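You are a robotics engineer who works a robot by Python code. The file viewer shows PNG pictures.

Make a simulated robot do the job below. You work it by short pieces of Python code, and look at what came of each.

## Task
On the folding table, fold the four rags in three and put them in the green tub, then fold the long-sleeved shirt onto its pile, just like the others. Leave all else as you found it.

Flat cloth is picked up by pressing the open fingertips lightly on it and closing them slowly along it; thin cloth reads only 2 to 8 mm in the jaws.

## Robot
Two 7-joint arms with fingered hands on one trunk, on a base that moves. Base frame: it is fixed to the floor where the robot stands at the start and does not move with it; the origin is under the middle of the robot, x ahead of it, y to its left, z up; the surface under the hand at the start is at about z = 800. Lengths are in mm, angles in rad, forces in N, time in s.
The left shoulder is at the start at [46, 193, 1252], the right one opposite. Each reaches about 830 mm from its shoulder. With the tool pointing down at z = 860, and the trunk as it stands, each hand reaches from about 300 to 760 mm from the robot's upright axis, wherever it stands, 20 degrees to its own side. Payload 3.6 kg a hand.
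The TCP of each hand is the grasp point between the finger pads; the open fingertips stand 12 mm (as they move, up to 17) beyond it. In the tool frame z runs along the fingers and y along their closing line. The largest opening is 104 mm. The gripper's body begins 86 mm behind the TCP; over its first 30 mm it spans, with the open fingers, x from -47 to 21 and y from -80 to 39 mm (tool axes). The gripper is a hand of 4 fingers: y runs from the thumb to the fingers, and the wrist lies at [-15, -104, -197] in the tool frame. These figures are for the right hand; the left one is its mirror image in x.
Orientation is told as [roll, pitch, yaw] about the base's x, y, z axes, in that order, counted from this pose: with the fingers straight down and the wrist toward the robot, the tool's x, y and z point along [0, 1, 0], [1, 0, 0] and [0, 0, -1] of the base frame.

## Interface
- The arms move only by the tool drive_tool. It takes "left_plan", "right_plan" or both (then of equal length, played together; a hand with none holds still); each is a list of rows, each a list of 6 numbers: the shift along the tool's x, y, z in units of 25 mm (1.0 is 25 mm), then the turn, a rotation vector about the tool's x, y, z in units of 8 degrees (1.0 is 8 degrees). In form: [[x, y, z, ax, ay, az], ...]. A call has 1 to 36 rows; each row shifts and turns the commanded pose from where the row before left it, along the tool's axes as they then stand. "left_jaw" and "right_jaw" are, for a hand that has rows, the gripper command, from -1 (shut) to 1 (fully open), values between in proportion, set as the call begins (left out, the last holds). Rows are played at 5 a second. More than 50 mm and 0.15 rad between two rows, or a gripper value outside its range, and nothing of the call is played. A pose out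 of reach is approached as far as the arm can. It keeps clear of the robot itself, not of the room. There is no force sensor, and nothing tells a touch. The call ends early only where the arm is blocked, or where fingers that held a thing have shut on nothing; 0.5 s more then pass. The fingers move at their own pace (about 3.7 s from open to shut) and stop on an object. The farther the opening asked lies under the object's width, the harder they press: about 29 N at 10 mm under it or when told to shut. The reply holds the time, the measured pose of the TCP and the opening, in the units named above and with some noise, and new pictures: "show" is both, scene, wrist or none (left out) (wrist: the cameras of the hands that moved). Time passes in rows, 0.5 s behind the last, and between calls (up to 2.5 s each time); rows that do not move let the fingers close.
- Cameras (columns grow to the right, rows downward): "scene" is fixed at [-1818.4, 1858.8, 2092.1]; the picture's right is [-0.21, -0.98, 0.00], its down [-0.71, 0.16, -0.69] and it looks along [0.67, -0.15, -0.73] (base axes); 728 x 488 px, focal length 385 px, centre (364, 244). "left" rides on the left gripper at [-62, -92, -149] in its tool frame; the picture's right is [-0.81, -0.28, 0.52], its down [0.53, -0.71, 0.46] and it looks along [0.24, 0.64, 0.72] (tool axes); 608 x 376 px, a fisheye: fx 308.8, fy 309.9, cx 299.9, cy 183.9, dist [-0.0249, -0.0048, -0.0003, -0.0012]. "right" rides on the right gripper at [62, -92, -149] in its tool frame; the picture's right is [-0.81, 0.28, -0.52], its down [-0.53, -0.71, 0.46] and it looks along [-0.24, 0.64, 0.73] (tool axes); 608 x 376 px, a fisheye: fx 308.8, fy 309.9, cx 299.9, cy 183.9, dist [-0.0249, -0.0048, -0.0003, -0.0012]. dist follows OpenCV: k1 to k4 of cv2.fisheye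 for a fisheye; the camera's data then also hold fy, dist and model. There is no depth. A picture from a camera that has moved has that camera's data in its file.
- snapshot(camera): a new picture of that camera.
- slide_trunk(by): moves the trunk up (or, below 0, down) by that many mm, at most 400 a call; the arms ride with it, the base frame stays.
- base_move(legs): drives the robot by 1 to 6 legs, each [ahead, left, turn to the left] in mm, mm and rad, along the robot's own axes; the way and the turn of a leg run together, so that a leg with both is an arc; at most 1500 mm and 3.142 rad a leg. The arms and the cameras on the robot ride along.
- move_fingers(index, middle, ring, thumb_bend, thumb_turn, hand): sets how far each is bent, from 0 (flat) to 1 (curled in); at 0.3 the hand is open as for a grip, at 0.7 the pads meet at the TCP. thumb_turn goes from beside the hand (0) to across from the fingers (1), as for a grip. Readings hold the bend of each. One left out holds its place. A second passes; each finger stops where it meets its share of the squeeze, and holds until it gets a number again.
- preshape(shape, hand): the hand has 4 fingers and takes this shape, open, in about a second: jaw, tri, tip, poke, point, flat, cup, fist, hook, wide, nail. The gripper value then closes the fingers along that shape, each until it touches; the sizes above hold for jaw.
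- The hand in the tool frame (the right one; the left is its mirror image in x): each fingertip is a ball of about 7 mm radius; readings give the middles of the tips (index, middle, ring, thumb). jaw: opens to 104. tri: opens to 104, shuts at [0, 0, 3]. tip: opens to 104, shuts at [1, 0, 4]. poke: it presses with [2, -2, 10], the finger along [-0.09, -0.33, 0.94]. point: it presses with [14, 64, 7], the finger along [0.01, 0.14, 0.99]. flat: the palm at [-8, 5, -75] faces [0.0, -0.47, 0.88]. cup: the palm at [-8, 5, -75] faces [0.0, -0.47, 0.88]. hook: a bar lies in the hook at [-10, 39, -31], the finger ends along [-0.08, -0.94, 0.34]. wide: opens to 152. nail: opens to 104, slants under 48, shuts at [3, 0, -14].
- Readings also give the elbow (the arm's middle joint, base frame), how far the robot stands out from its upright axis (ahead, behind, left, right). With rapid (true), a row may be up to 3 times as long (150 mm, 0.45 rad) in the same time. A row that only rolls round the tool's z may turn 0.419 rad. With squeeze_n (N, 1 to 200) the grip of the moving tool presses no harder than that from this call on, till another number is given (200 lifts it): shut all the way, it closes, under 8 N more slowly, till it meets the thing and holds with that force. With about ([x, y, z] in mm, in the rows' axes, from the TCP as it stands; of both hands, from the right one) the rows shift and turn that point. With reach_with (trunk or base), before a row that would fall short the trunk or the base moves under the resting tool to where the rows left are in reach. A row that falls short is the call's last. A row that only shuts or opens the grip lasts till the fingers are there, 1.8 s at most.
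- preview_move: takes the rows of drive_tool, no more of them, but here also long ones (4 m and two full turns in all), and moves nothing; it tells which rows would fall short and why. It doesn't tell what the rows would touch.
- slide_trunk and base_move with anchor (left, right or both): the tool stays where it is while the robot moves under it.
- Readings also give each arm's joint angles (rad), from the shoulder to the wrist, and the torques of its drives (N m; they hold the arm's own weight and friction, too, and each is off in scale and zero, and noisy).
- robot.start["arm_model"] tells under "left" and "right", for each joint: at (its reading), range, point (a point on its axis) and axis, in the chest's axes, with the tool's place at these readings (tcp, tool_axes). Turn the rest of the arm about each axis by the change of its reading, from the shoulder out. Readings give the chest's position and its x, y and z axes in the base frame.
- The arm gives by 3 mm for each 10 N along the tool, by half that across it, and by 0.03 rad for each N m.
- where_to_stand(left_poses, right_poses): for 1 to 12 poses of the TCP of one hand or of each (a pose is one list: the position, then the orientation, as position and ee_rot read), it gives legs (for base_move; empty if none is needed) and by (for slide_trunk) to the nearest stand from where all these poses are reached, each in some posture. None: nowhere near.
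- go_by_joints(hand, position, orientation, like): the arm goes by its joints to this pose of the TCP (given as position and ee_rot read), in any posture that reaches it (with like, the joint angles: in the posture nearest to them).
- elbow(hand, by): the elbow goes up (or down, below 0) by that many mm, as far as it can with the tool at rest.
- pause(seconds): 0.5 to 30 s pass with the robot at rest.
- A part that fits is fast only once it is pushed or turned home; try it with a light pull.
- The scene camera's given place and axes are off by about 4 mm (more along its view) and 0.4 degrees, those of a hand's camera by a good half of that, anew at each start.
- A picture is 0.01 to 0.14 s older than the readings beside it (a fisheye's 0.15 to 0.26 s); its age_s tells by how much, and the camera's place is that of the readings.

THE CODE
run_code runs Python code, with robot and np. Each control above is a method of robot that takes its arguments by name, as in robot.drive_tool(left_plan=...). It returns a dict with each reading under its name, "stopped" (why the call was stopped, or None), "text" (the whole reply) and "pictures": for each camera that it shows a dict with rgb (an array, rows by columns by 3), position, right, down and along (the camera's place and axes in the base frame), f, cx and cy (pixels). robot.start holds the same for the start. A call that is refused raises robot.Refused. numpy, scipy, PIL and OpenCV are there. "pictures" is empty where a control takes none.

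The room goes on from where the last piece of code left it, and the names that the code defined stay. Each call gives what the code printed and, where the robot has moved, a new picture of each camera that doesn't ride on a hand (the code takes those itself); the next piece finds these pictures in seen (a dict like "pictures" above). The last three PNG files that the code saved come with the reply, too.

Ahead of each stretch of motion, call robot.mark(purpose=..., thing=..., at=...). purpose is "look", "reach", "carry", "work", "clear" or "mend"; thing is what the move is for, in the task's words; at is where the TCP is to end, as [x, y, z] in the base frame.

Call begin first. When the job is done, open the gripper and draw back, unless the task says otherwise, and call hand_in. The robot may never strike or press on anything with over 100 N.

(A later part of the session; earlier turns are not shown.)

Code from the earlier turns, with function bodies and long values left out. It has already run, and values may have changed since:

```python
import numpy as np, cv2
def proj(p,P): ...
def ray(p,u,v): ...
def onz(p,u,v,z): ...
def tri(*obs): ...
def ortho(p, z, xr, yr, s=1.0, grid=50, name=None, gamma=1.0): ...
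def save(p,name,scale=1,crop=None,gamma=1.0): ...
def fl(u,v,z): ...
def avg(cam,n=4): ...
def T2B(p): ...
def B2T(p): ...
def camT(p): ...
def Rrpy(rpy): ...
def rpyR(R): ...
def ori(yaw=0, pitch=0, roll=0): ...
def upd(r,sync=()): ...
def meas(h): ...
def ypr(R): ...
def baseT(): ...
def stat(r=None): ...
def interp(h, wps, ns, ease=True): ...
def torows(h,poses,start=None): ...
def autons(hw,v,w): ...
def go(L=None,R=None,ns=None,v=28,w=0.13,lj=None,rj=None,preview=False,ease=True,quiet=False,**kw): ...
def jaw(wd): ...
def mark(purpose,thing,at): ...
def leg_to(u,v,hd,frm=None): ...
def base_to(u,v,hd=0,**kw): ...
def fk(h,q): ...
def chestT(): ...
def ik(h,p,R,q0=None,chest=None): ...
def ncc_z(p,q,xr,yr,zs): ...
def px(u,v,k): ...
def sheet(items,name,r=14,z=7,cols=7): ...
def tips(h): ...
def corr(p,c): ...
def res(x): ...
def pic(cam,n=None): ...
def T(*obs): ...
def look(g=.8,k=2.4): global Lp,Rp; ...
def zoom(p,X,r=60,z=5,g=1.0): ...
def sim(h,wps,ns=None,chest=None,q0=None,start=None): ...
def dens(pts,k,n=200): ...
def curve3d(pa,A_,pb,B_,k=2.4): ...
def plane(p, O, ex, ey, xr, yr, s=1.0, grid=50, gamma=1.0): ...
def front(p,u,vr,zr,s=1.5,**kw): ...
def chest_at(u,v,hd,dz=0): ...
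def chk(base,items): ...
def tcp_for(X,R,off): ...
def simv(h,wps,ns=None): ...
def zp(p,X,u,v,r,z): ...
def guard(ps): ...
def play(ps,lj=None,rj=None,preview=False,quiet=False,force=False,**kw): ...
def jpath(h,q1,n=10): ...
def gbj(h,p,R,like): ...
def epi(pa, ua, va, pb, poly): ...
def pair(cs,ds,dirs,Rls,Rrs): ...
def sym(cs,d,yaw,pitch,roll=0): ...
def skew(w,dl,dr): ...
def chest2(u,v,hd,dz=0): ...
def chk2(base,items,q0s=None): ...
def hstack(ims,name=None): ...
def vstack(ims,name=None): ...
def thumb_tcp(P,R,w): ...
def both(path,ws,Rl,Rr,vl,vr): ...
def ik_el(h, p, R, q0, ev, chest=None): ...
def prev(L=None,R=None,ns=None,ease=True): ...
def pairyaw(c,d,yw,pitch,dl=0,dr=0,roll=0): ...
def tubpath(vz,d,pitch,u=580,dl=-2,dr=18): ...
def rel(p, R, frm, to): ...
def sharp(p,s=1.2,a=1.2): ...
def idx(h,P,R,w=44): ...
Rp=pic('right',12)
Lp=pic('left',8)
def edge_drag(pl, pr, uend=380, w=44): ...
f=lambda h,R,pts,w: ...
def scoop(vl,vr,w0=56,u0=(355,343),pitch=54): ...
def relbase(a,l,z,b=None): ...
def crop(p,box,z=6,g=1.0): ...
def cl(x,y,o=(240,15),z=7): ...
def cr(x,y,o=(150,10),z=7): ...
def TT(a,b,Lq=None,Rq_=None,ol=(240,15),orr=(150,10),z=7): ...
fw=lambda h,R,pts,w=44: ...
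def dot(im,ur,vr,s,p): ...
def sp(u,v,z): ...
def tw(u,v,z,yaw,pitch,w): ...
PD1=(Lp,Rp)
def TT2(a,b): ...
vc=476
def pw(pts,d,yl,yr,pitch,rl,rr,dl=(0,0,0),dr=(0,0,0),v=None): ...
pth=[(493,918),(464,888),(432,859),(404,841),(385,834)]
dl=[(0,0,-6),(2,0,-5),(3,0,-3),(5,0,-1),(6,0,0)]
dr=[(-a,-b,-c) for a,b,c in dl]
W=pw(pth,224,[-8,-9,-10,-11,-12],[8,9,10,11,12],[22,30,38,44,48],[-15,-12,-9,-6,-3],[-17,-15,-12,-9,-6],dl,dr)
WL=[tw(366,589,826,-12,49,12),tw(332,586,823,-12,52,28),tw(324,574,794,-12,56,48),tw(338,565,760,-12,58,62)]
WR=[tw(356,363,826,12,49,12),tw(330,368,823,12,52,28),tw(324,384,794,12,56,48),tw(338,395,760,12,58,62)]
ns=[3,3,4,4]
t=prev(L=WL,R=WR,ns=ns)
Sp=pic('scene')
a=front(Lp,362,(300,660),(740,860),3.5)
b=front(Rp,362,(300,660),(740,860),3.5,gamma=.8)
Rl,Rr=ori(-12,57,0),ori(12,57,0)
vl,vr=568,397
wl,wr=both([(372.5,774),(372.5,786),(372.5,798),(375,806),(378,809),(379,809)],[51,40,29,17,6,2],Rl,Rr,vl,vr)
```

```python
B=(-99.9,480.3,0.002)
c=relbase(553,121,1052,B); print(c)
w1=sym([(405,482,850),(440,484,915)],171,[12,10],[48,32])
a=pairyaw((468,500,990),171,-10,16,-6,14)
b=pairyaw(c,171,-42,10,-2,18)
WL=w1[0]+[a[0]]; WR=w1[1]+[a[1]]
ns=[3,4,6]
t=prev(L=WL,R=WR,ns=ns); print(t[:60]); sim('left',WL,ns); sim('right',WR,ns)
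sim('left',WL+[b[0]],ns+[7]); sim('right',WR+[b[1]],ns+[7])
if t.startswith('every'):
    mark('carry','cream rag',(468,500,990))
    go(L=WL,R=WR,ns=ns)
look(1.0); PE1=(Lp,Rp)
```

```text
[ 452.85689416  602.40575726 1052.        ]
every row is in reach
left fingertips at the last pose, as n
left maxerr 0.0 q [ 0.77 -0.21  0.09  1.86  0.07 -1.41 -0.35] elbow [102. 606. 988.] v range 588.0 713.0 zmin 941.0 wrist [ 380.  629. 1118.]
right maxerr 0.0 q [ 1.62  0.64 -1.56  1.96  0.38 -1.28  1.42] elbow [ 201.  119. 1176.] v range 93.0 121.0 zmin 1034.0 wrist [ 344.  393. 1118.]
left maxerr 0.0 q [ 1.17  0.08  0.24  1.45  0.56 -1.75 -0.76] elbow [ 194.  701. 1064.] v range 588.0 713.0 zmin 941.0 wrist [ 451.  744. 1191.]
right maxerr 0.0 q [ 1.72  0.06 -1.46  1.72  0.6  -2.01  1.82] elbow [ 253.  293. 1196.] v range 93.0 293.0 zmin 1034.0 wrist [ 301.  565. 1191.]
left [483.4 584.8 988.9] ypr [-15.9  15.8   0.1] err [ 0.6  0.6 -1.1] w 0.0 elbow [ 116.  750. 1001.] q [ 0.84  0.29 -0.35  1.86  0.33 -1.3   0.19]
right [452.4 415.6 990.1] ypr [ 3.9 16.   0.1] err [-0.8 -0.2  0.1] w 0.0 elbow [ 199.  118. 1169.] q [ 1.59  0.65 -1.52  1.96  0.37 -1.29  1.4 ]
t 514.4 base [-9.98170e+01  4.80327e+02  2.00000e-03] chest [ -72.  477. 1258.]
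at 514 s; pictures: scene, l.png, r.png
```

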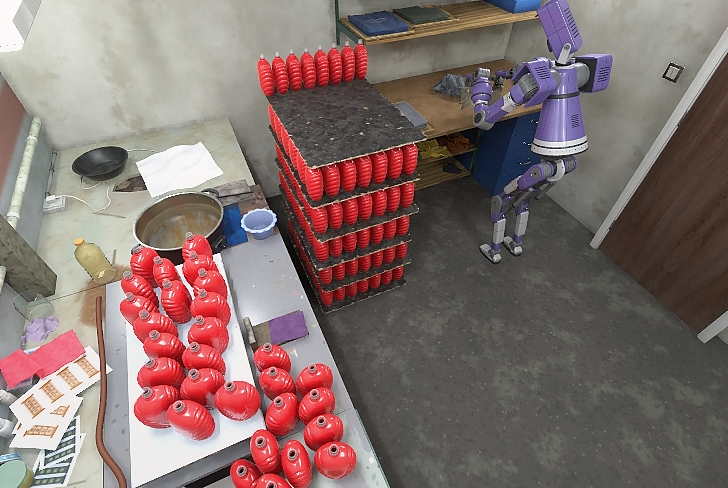

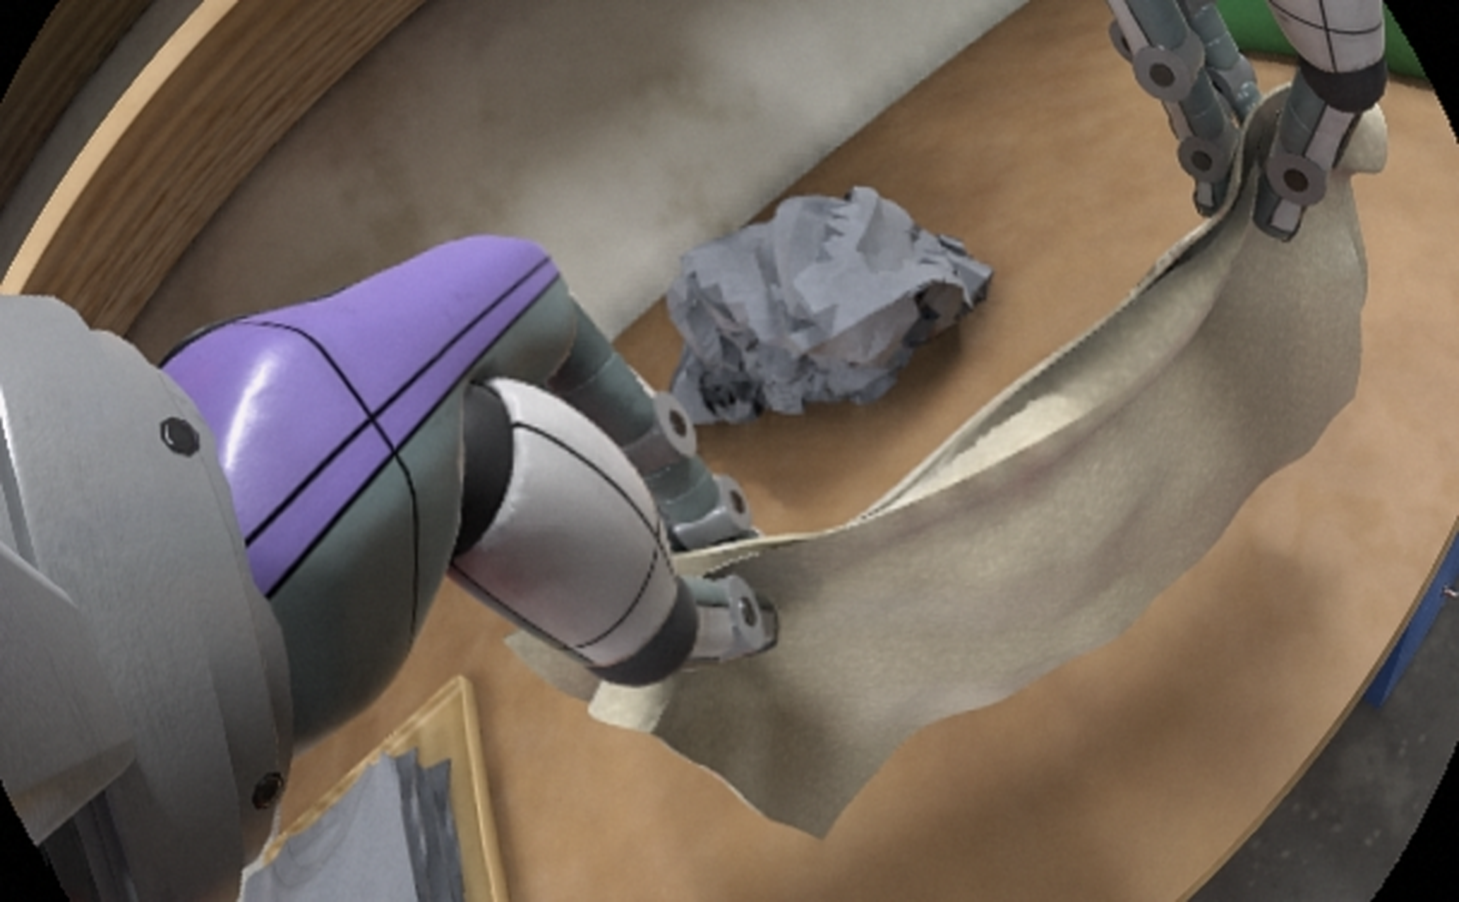

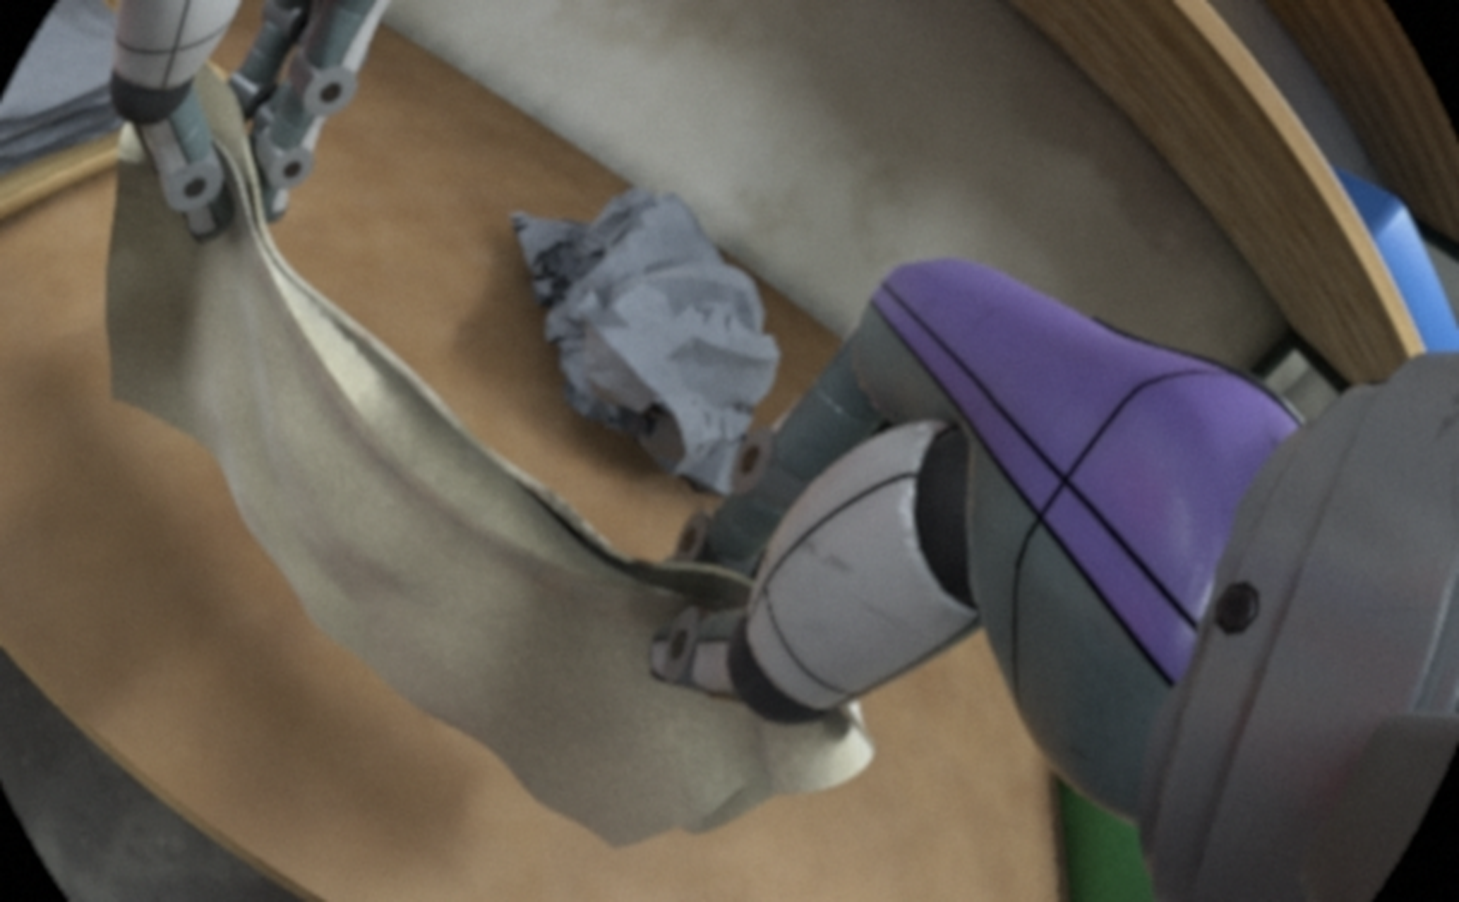

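```python
mark('carry','cream rag',(453,602,1052))
upd(robot.elbow(hand='right',by=-140))
stat()
print(prev(L=[b[0]],R=[b[1]],ns=[7]))
sim('left',[b[0]],[7]); sim('right',[b[1]],[7])
import inspect
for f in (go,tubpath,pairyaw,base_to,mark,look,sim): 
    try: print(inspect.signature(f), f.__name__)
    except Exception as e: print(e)
```

```text
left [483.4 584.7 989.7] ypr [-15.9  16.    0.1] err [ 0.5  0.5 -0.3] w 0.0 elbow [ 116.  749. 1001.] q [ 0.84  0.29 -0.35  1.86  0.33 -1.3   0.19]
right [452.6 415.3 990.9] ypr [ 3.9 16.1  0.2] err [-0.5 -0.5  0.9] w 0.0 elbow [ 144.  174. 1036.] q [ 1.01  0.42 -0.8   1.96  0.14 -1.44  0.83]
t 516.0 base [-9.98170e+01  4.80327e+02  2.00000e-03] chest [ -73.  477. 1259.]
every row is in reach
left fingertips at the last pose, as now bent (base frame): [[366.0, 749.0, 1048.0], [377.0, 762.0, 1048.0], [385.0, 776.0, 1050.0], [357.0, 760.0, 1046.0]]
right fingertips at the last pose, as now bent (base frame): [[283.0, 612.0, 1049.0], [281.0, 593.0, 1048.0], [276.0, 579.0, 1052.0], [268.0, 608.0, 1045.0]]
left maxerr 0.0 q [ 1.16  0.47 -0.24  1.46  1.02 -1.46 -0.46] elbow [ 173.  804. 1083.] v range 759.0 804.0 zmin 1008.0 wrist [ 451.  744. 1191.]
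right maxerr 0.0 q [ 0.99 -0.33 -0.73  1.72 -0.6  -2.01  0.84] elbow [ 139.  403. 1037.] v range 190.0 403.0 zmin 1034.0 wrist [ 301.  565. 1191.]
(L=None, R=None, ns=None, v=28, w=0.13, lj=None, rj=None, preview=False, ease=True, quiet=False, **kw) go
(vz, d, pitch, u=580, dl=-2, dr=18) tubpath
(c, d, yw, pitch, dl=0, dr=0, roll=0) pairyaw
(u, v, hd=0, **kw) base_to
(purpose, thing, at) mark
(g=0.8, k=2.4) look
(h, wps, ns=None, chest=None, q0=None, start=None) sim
at 516 s; pictures: scene
```

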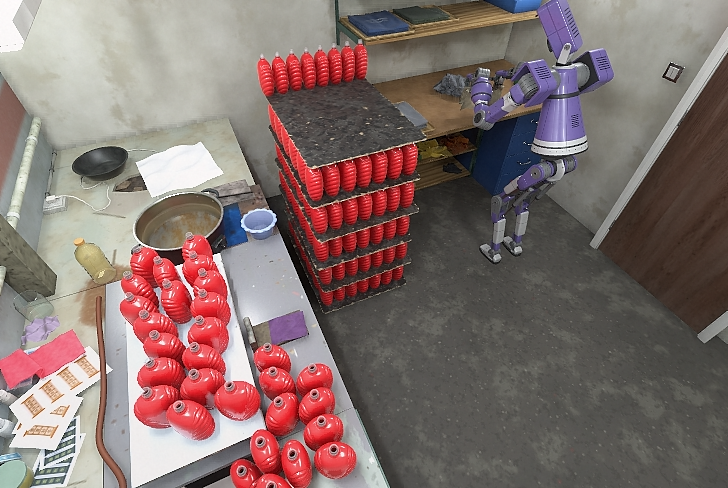

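```python
go(L=[b[0]],R=[b[1]],ns=[7])
base_to(120,210,np.radians(-48))
stat()
look()
w=tubpath([(-150,1010),(-208,992),(-214,957),(-192,927),(-157,892),(-122,860)],170,[12,12,12,12,10,7],u=587)
print(w[0][0],w[1][0])
print(prev(L=w[0],R=w[1],ns=[7,4,3,3,3,3]))
sim('left',w[0],[7,4,3,3,3,3]); sim('right',w[1],[7,4,3,3,3,3])
```

```text
left [ 510.3  666.7 1052.1] ypr [-44.   10.    0.1] err [0.2 0.8 0.1] w 0.0 elbow [ 172.  808. 1086.] q [ 1.17  0.49 -0.26  1.45  1.04 -1.44 -0.46]
right [ 394.3  538.7 1051.7] ypr [-24.    9.9  -0.1] err [-1.4 -0.2 -0.3] w 0.0 elbow [ 139.  402. 1037.] q [ 0.99 -0.33 -0.73  1.72 -0.6  -2.01  0.84]
t 518.2 base [-9.98370e+01  4.80229e+02  2.00000e-03] chest [ -73.  476. 1259.]
left [ 670.3 -120.3 1050.8] ypr [-91.7   9.8   0.1] err [0. 0. 0.] w 0.0 elbow [ 548.  227. 1086.] q [ 1.17  0.48 -0.26  1.46  1.04 -1.44 -0.45]
right [ 497.9 -121.3 1051.2] ypr [-71.7   9.8  -0.1] err [0. 0. 0.] w 0.0 elbow [ 225.  -21. 1037.] q [ 0.99 -0.33 -0.73  1.72 -0.6  -2.01  0.84]
t 520.6 base [122.511 205.088  -0.835] chest [ 138.  184. 1259.]
left [ 670.3 -120.3 1050.8] ypr [-91.7   9.8   0.1] err [0. 0. 0.] w 0.0 elbow [ 548.  227. 1086.] q [ 1.17  0.48 -0.26  1.46  1.04 -1.44 -0.45]
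right [ 497.9 -121.3 1051.2] ypr [-71.7   9.8  -0.1] err [0. 0. 0.] w 0.0 elbow [ 225.  -21. 1037.] q [ 0.99 -0.33 -0.73  1.72 -0.6  -2.01  0.84]
t 520.6 base [122.511 205.088  -0.835] chest [ 138.  184. 1259.]
(array([ 672., -150., 1010.]), array([[ 0.99939083, -0.03413686, -0.00725601],
       [-0.0348995 , -0.97755174, -0.20778504],
       [ 0.        ,  0.20791169, -0.9781476 ]])) (array([ 502., -150., 1010.]), array([[ 0.95105652,  0.30226423,  0.06424825],
       [ 0.30901699, -0.93027365, -0.19773577],
       [ 0.        ,  0.20791169, -0.9781476 ]]))
every row is in reach
left fingertips at the last pose, as now bent (base frame): [[675.0, 12.0, 858.0], [693.0, 15.0, 856.0], [709.0, 18.0, 860.0], [679.0, 28.0, 855.0]]
right fingertips at the last pose, as now bent (base frame): [[521.0, -18.0, 857.0], [506.0, -26.0, 857.0], [492.0, -33.0, 861.0], [509.0, -8.0, 855.0]]
left maxerr 0.0 q [ 0.97  0.39 -0.31  1.14  1.01 -1.1  -0.77] elbow [ 508.  229. 1035.] v range 157.0 229.0 zmin 1035.0 wrist [ 690.  -33. 1004.]
right maxerr 0.0 q [ 0.73 -0.22 -0.77  1.44 -0.59 -1.58  1.13] elbow [165.   1. 984.] v range -57.0 1.0 zmin 984.0 wrist [ 460.  -41. 1003.]
at 522 s; pictures: scene, l.png, r.png
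```

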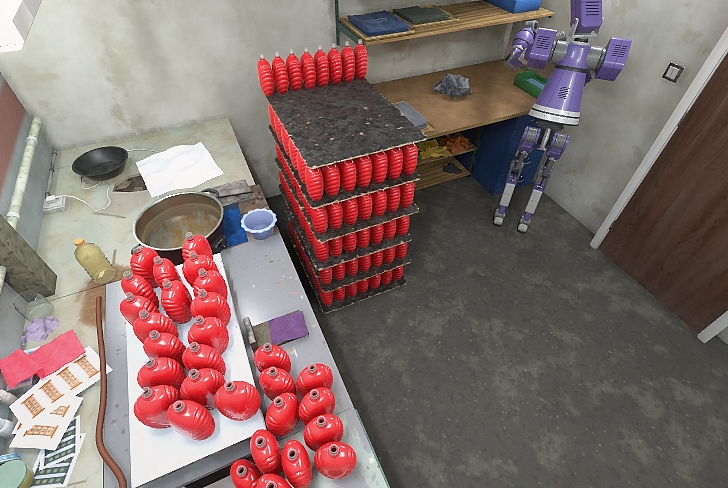

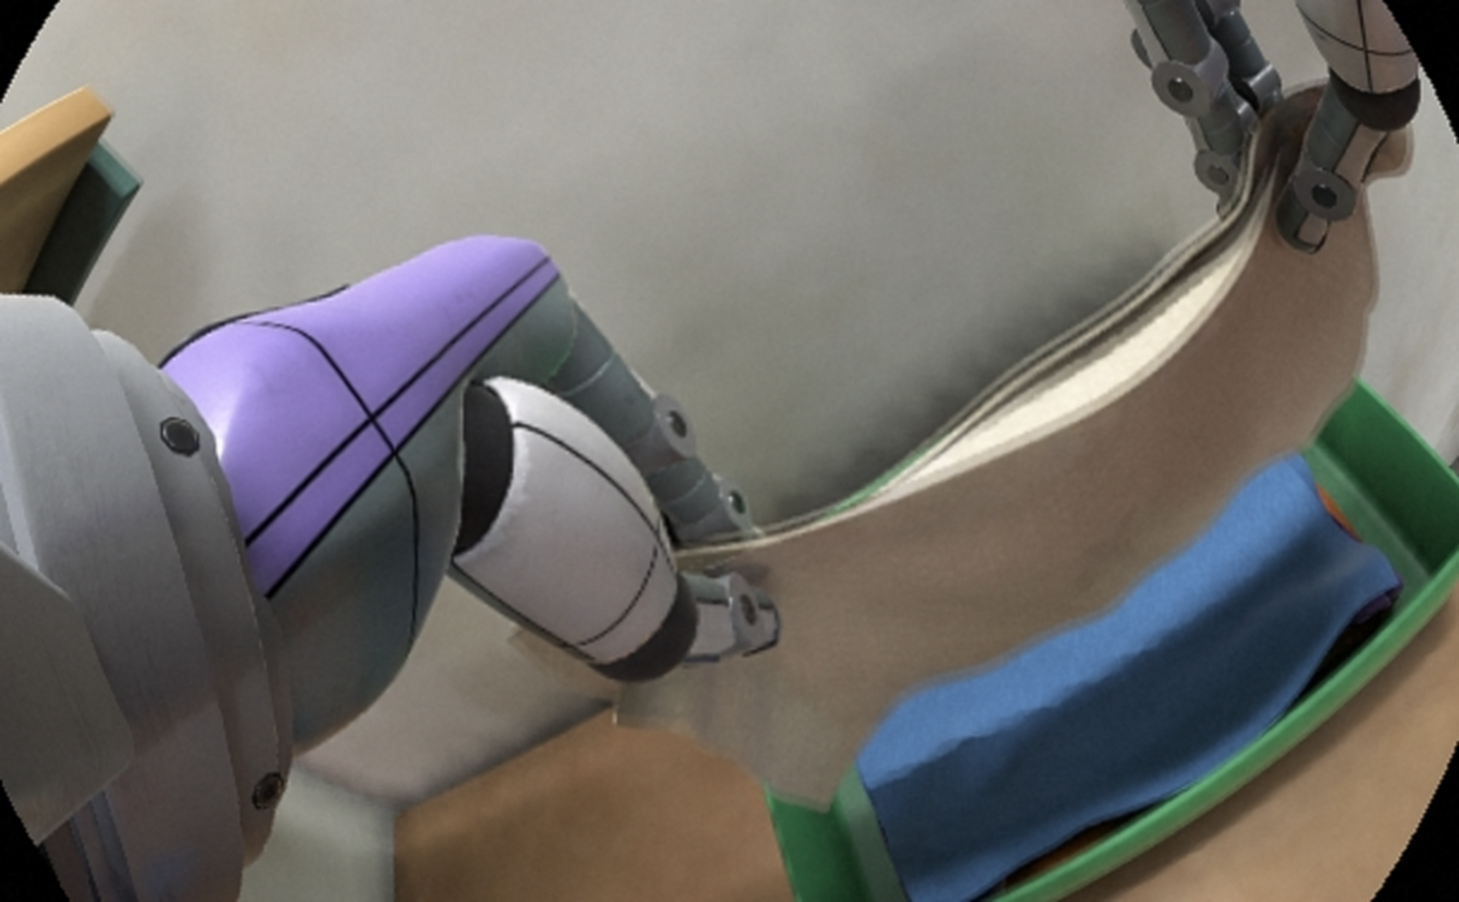

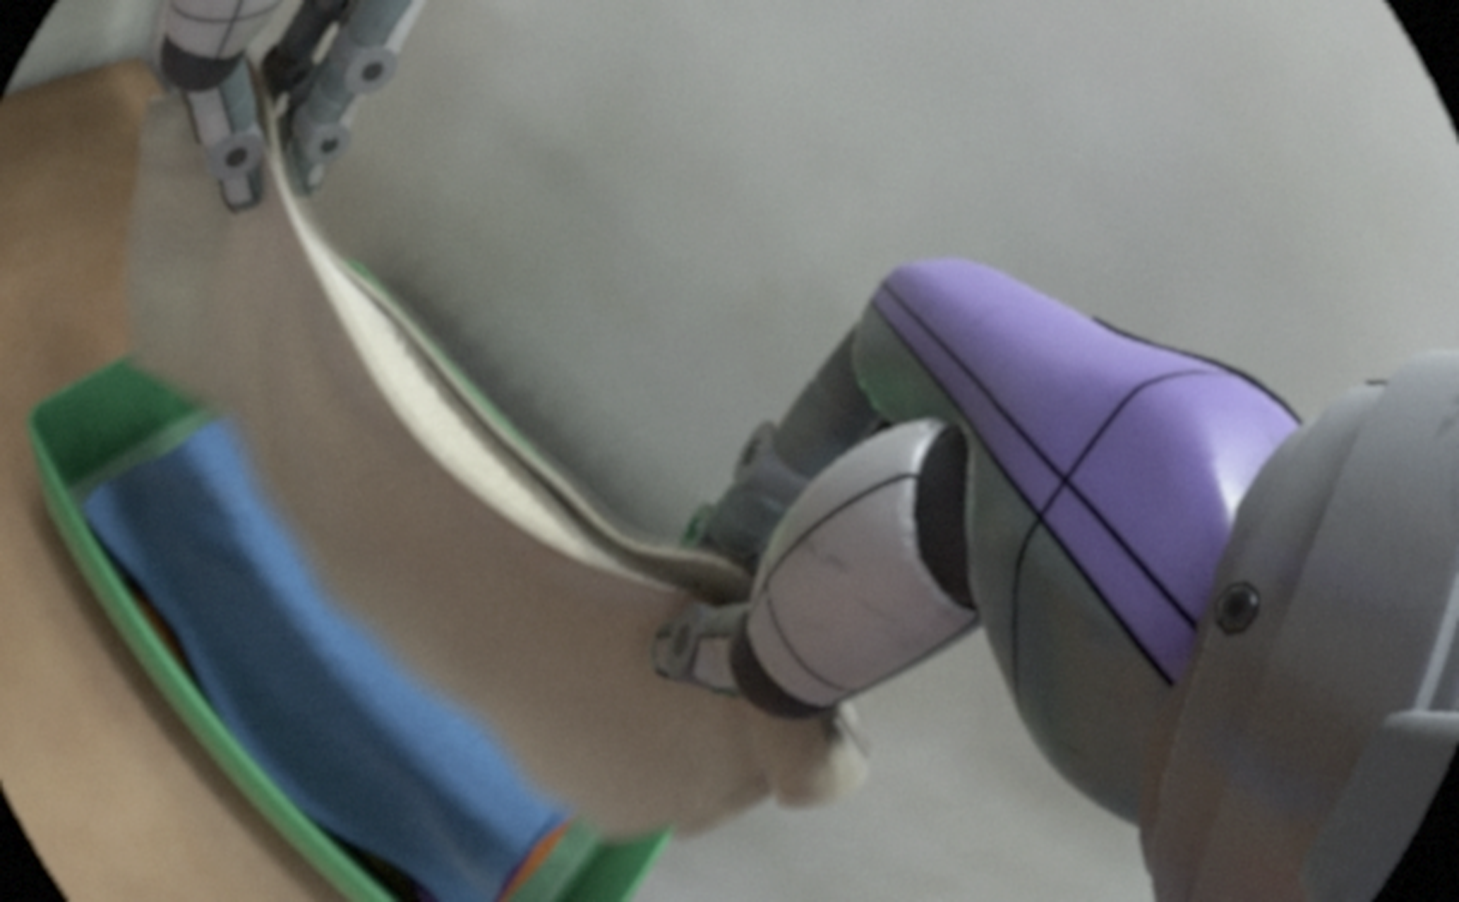

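```python
mark('carry','cream rag',(587,-103,858))
go(L=w[0],R=w[1],ns=[5,4,3,3,3,3])
look()
```

```text
left [ 671.3 -119.7  860.3] ypr [-92.    6.9  -0.2] err [-0.7  2.3  0.3] w 0.0 elbow [ 508.  230. 1035.] q [ 0.97  0.39 -0.31  1.14  1.01 -1.1  -0.77]
right [ 502.1 -120.6  860.8] ypr [-72.    7.4  -0. ] err [0.1 1.4 0.8] w 0.0 elbow [ 172.  -86. 1020.] q [ 1.02 -0.03 -1.17  1.44 -0.16 -1.72  1.48]
t 527.5 base [122.511 205.088  -0.835] chest [ 138.  186. 1259.]
at 528 s; pictures: scene, l.png, r.png
```

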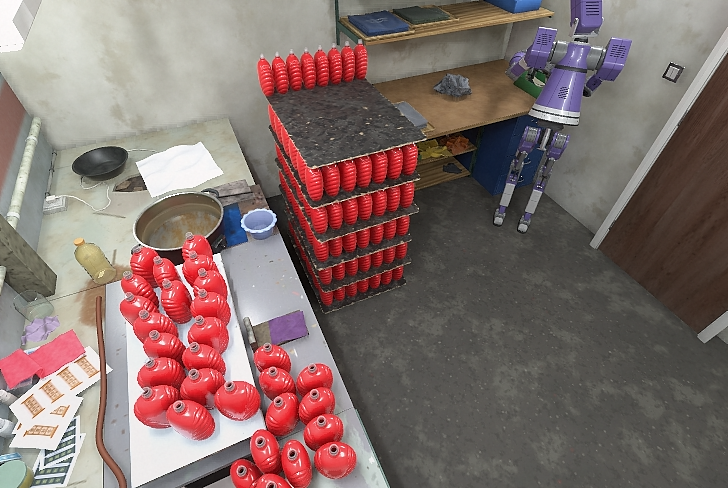

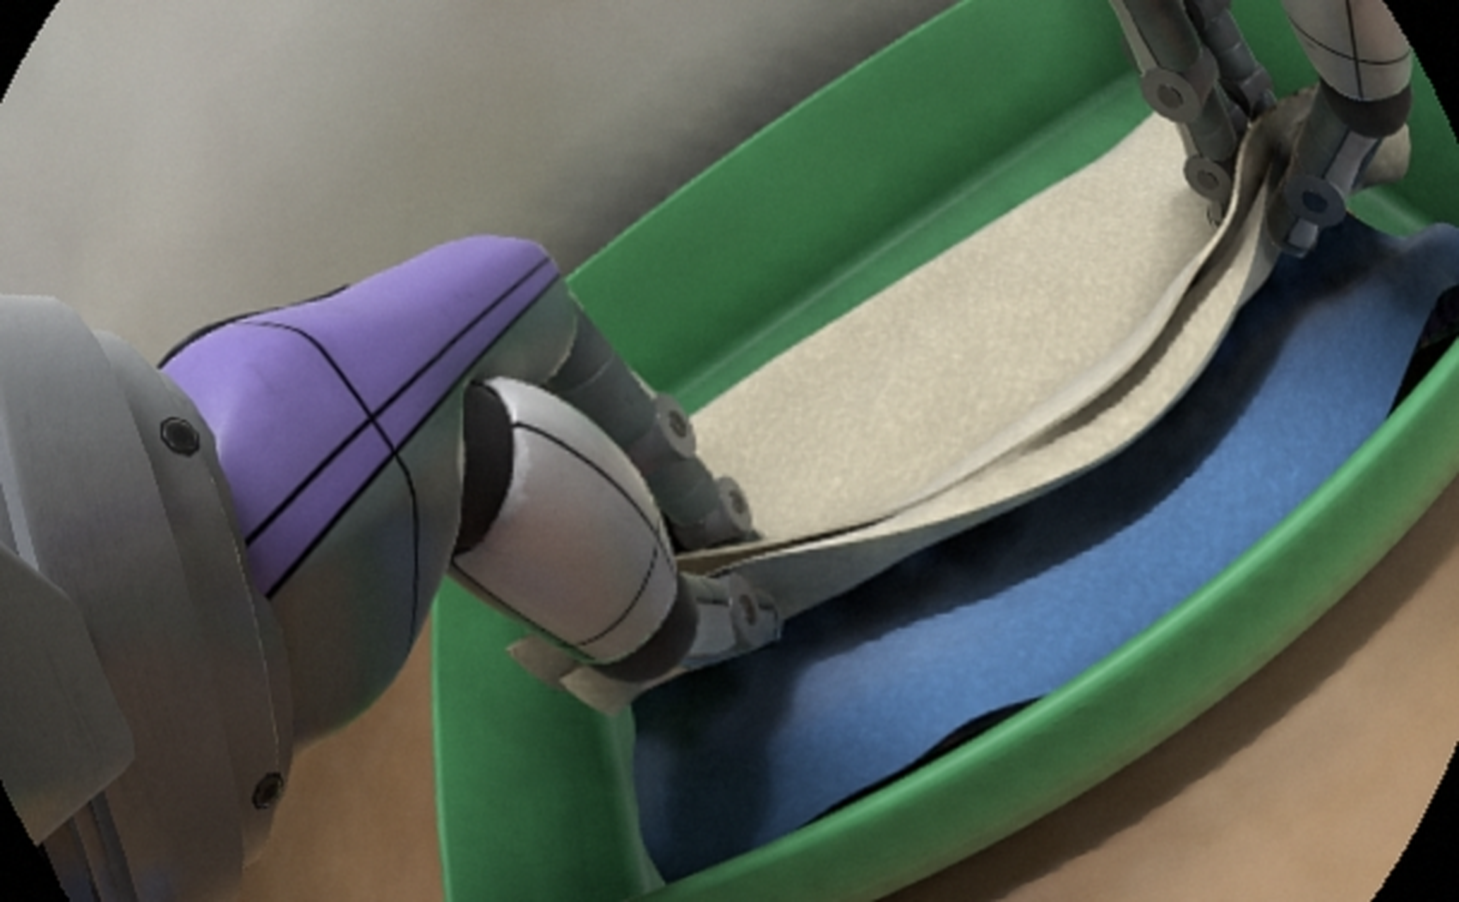

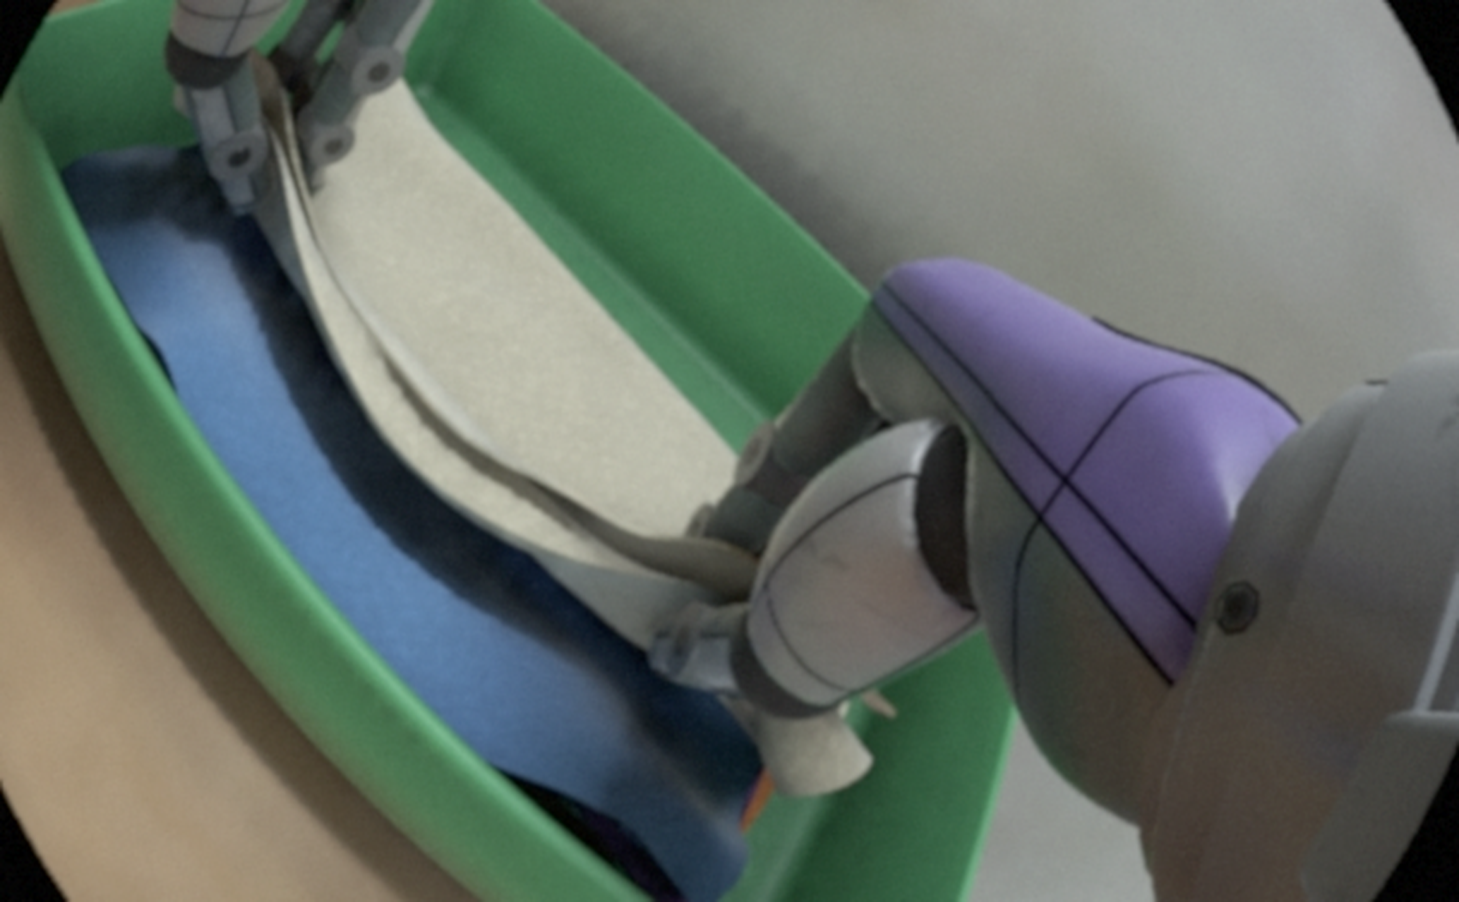

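```python
w=tubpath([(-103,858)],170,[2],u=587)
go(L=w[0],R=w[1],ns=[2],quiet=True)
mark('clear','cream rag',(587,-100,975))
w=tubpath([(-99,860),(-90,873),(-90,920),(-100,975)],170,[-2,-4,0,8],u=587)
sim('right',w[1],[4,3,3,3])
go(L=w[0],R=w[1],ns=[4,3,3,3],lj=jaw(22),rj=jaw(22),ease=False)
look()
```

```text
right maxerr 0.0 q [ 1.09 -0.12 -1.05  1.65 -0.2  -2.01  1.3 ] elbow [ 202.  -81. 1040.] v range -104.0 -81.0 zmin 1027.0 wrist [ 459.  -17. 1117.]
left [672.1 -98.1 975.2] ypr [-91.8   8.2  -0.2] err [0.1 1.9 0.2] w 22.1 elbow [ 532.  253. 1056.] q [ 1.01  0.5  -0.25  1.44  1.03 -1.34 -0.55]
right [501.4 -98.  975.4] ypr [-71.8   8.3  -0.1] err [-0.6  2.   0.4] w 22.1 elbow [ 215. -146. 1114.] q [ 1.43  0.   -1.39  1.65  0.3  -1.99  1.72]
t 531.9 base [122.511 205.088  -0.835] chest [ 138.  186. 1259.]
at 532 s; pictures: scene, l.png, r.png
```

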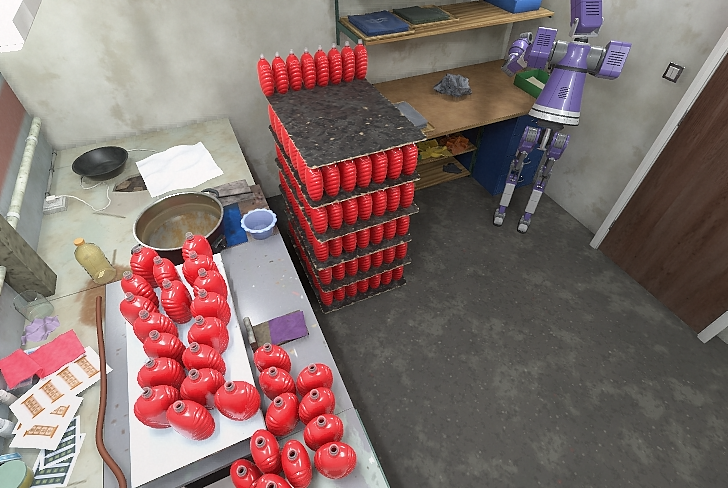

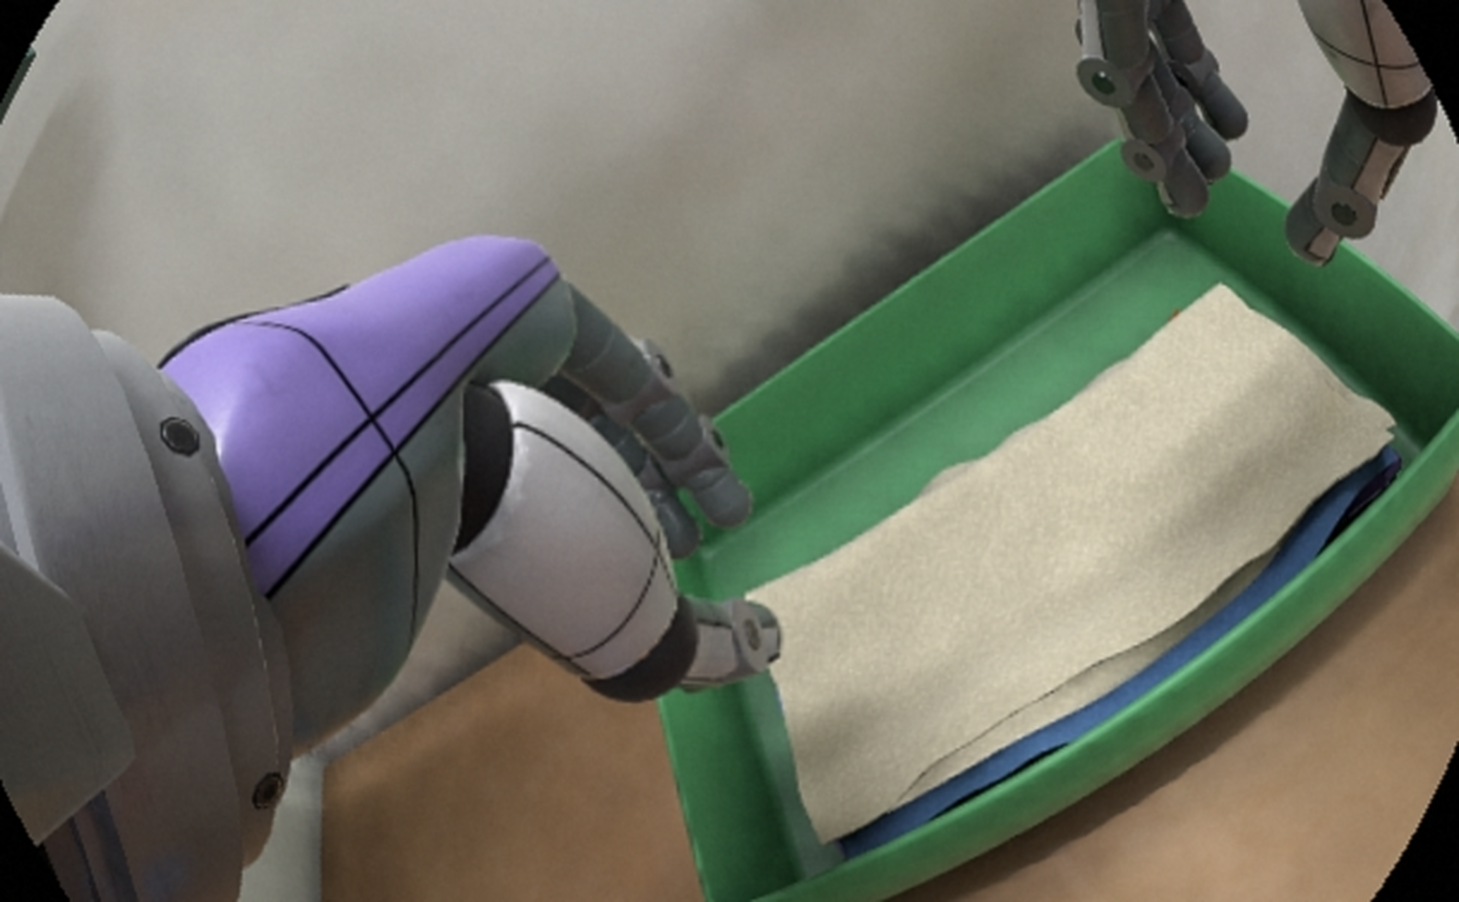

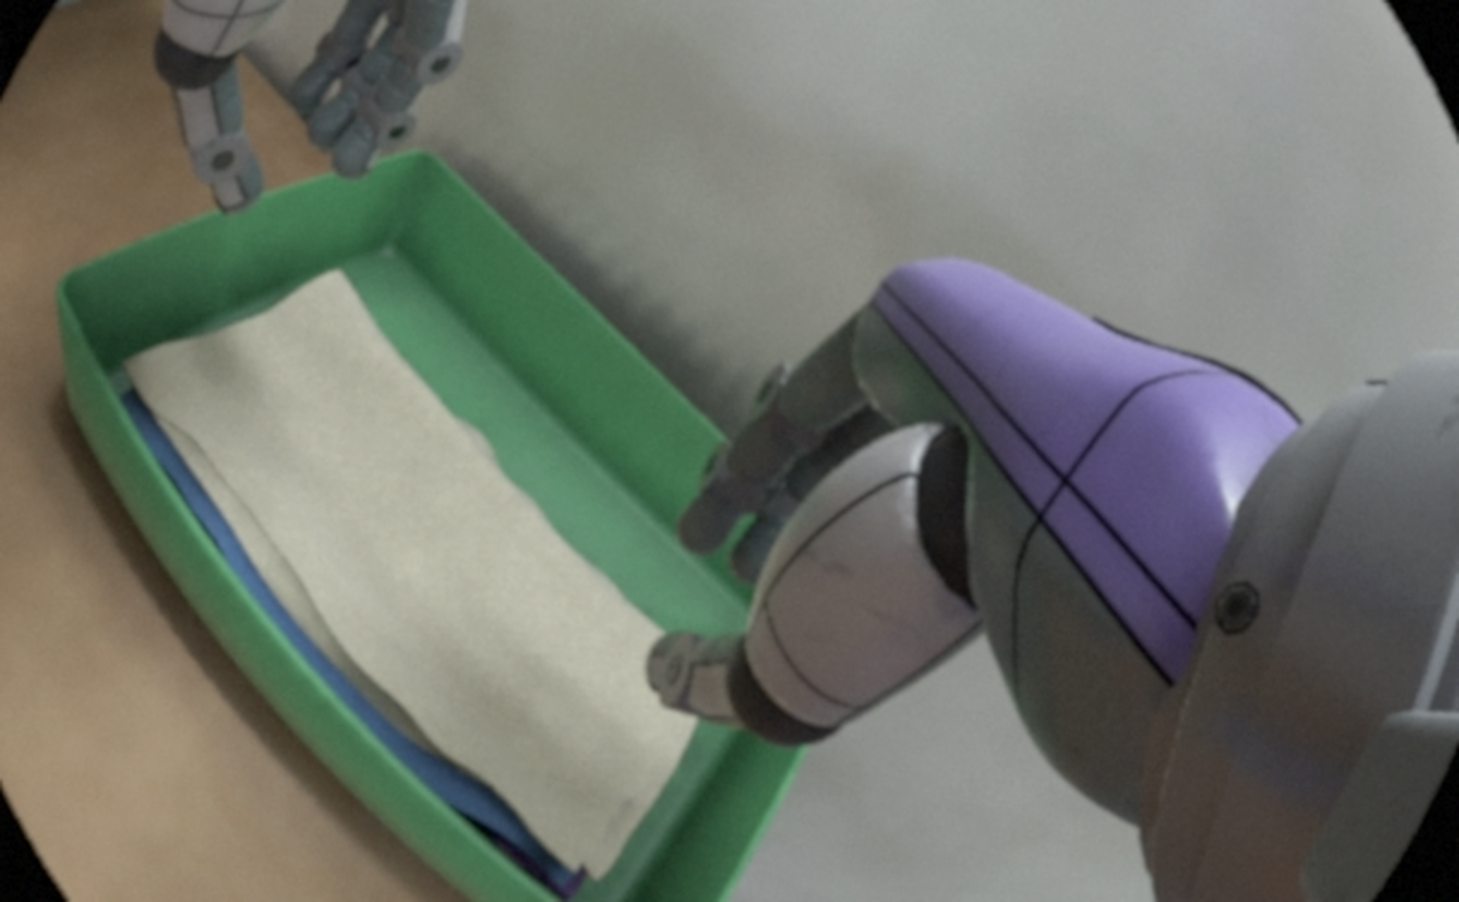

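```python
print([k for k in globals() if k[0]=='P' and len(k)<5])
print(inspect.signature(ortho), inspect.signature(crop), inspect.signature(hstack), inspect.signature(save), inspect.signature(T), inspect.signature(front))
print(type(PD1), len(PD1))
ims=[]
for nm in ('PD1','PD4','PE1'):
    P=globals()[nm]
    ims.append(np.hstack([P[0]['rgb'],P[1]['rgb']]))
from PIL import Image
Image.fromarray(np.vstack(ims)).save('a.png')
s=pic('scene')
im=Image.fromarray(s['rgb']).crop((380,50,520,150)).resize((1400,1000),Image.BICUBIC); im.save('b.png')
```

```text
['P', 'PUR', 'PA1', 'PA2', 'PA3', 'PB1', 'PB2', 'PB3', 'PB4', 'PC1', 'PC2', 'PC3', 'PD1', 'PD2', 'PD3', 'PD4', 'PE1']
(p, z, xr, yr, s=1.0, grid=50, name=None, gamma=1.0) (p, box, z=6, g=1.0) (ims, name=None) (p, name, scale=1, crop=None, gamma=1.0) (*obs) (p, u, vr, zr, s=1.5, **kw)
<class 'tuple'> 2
at 532 s; pictures: a.png, b.png
```

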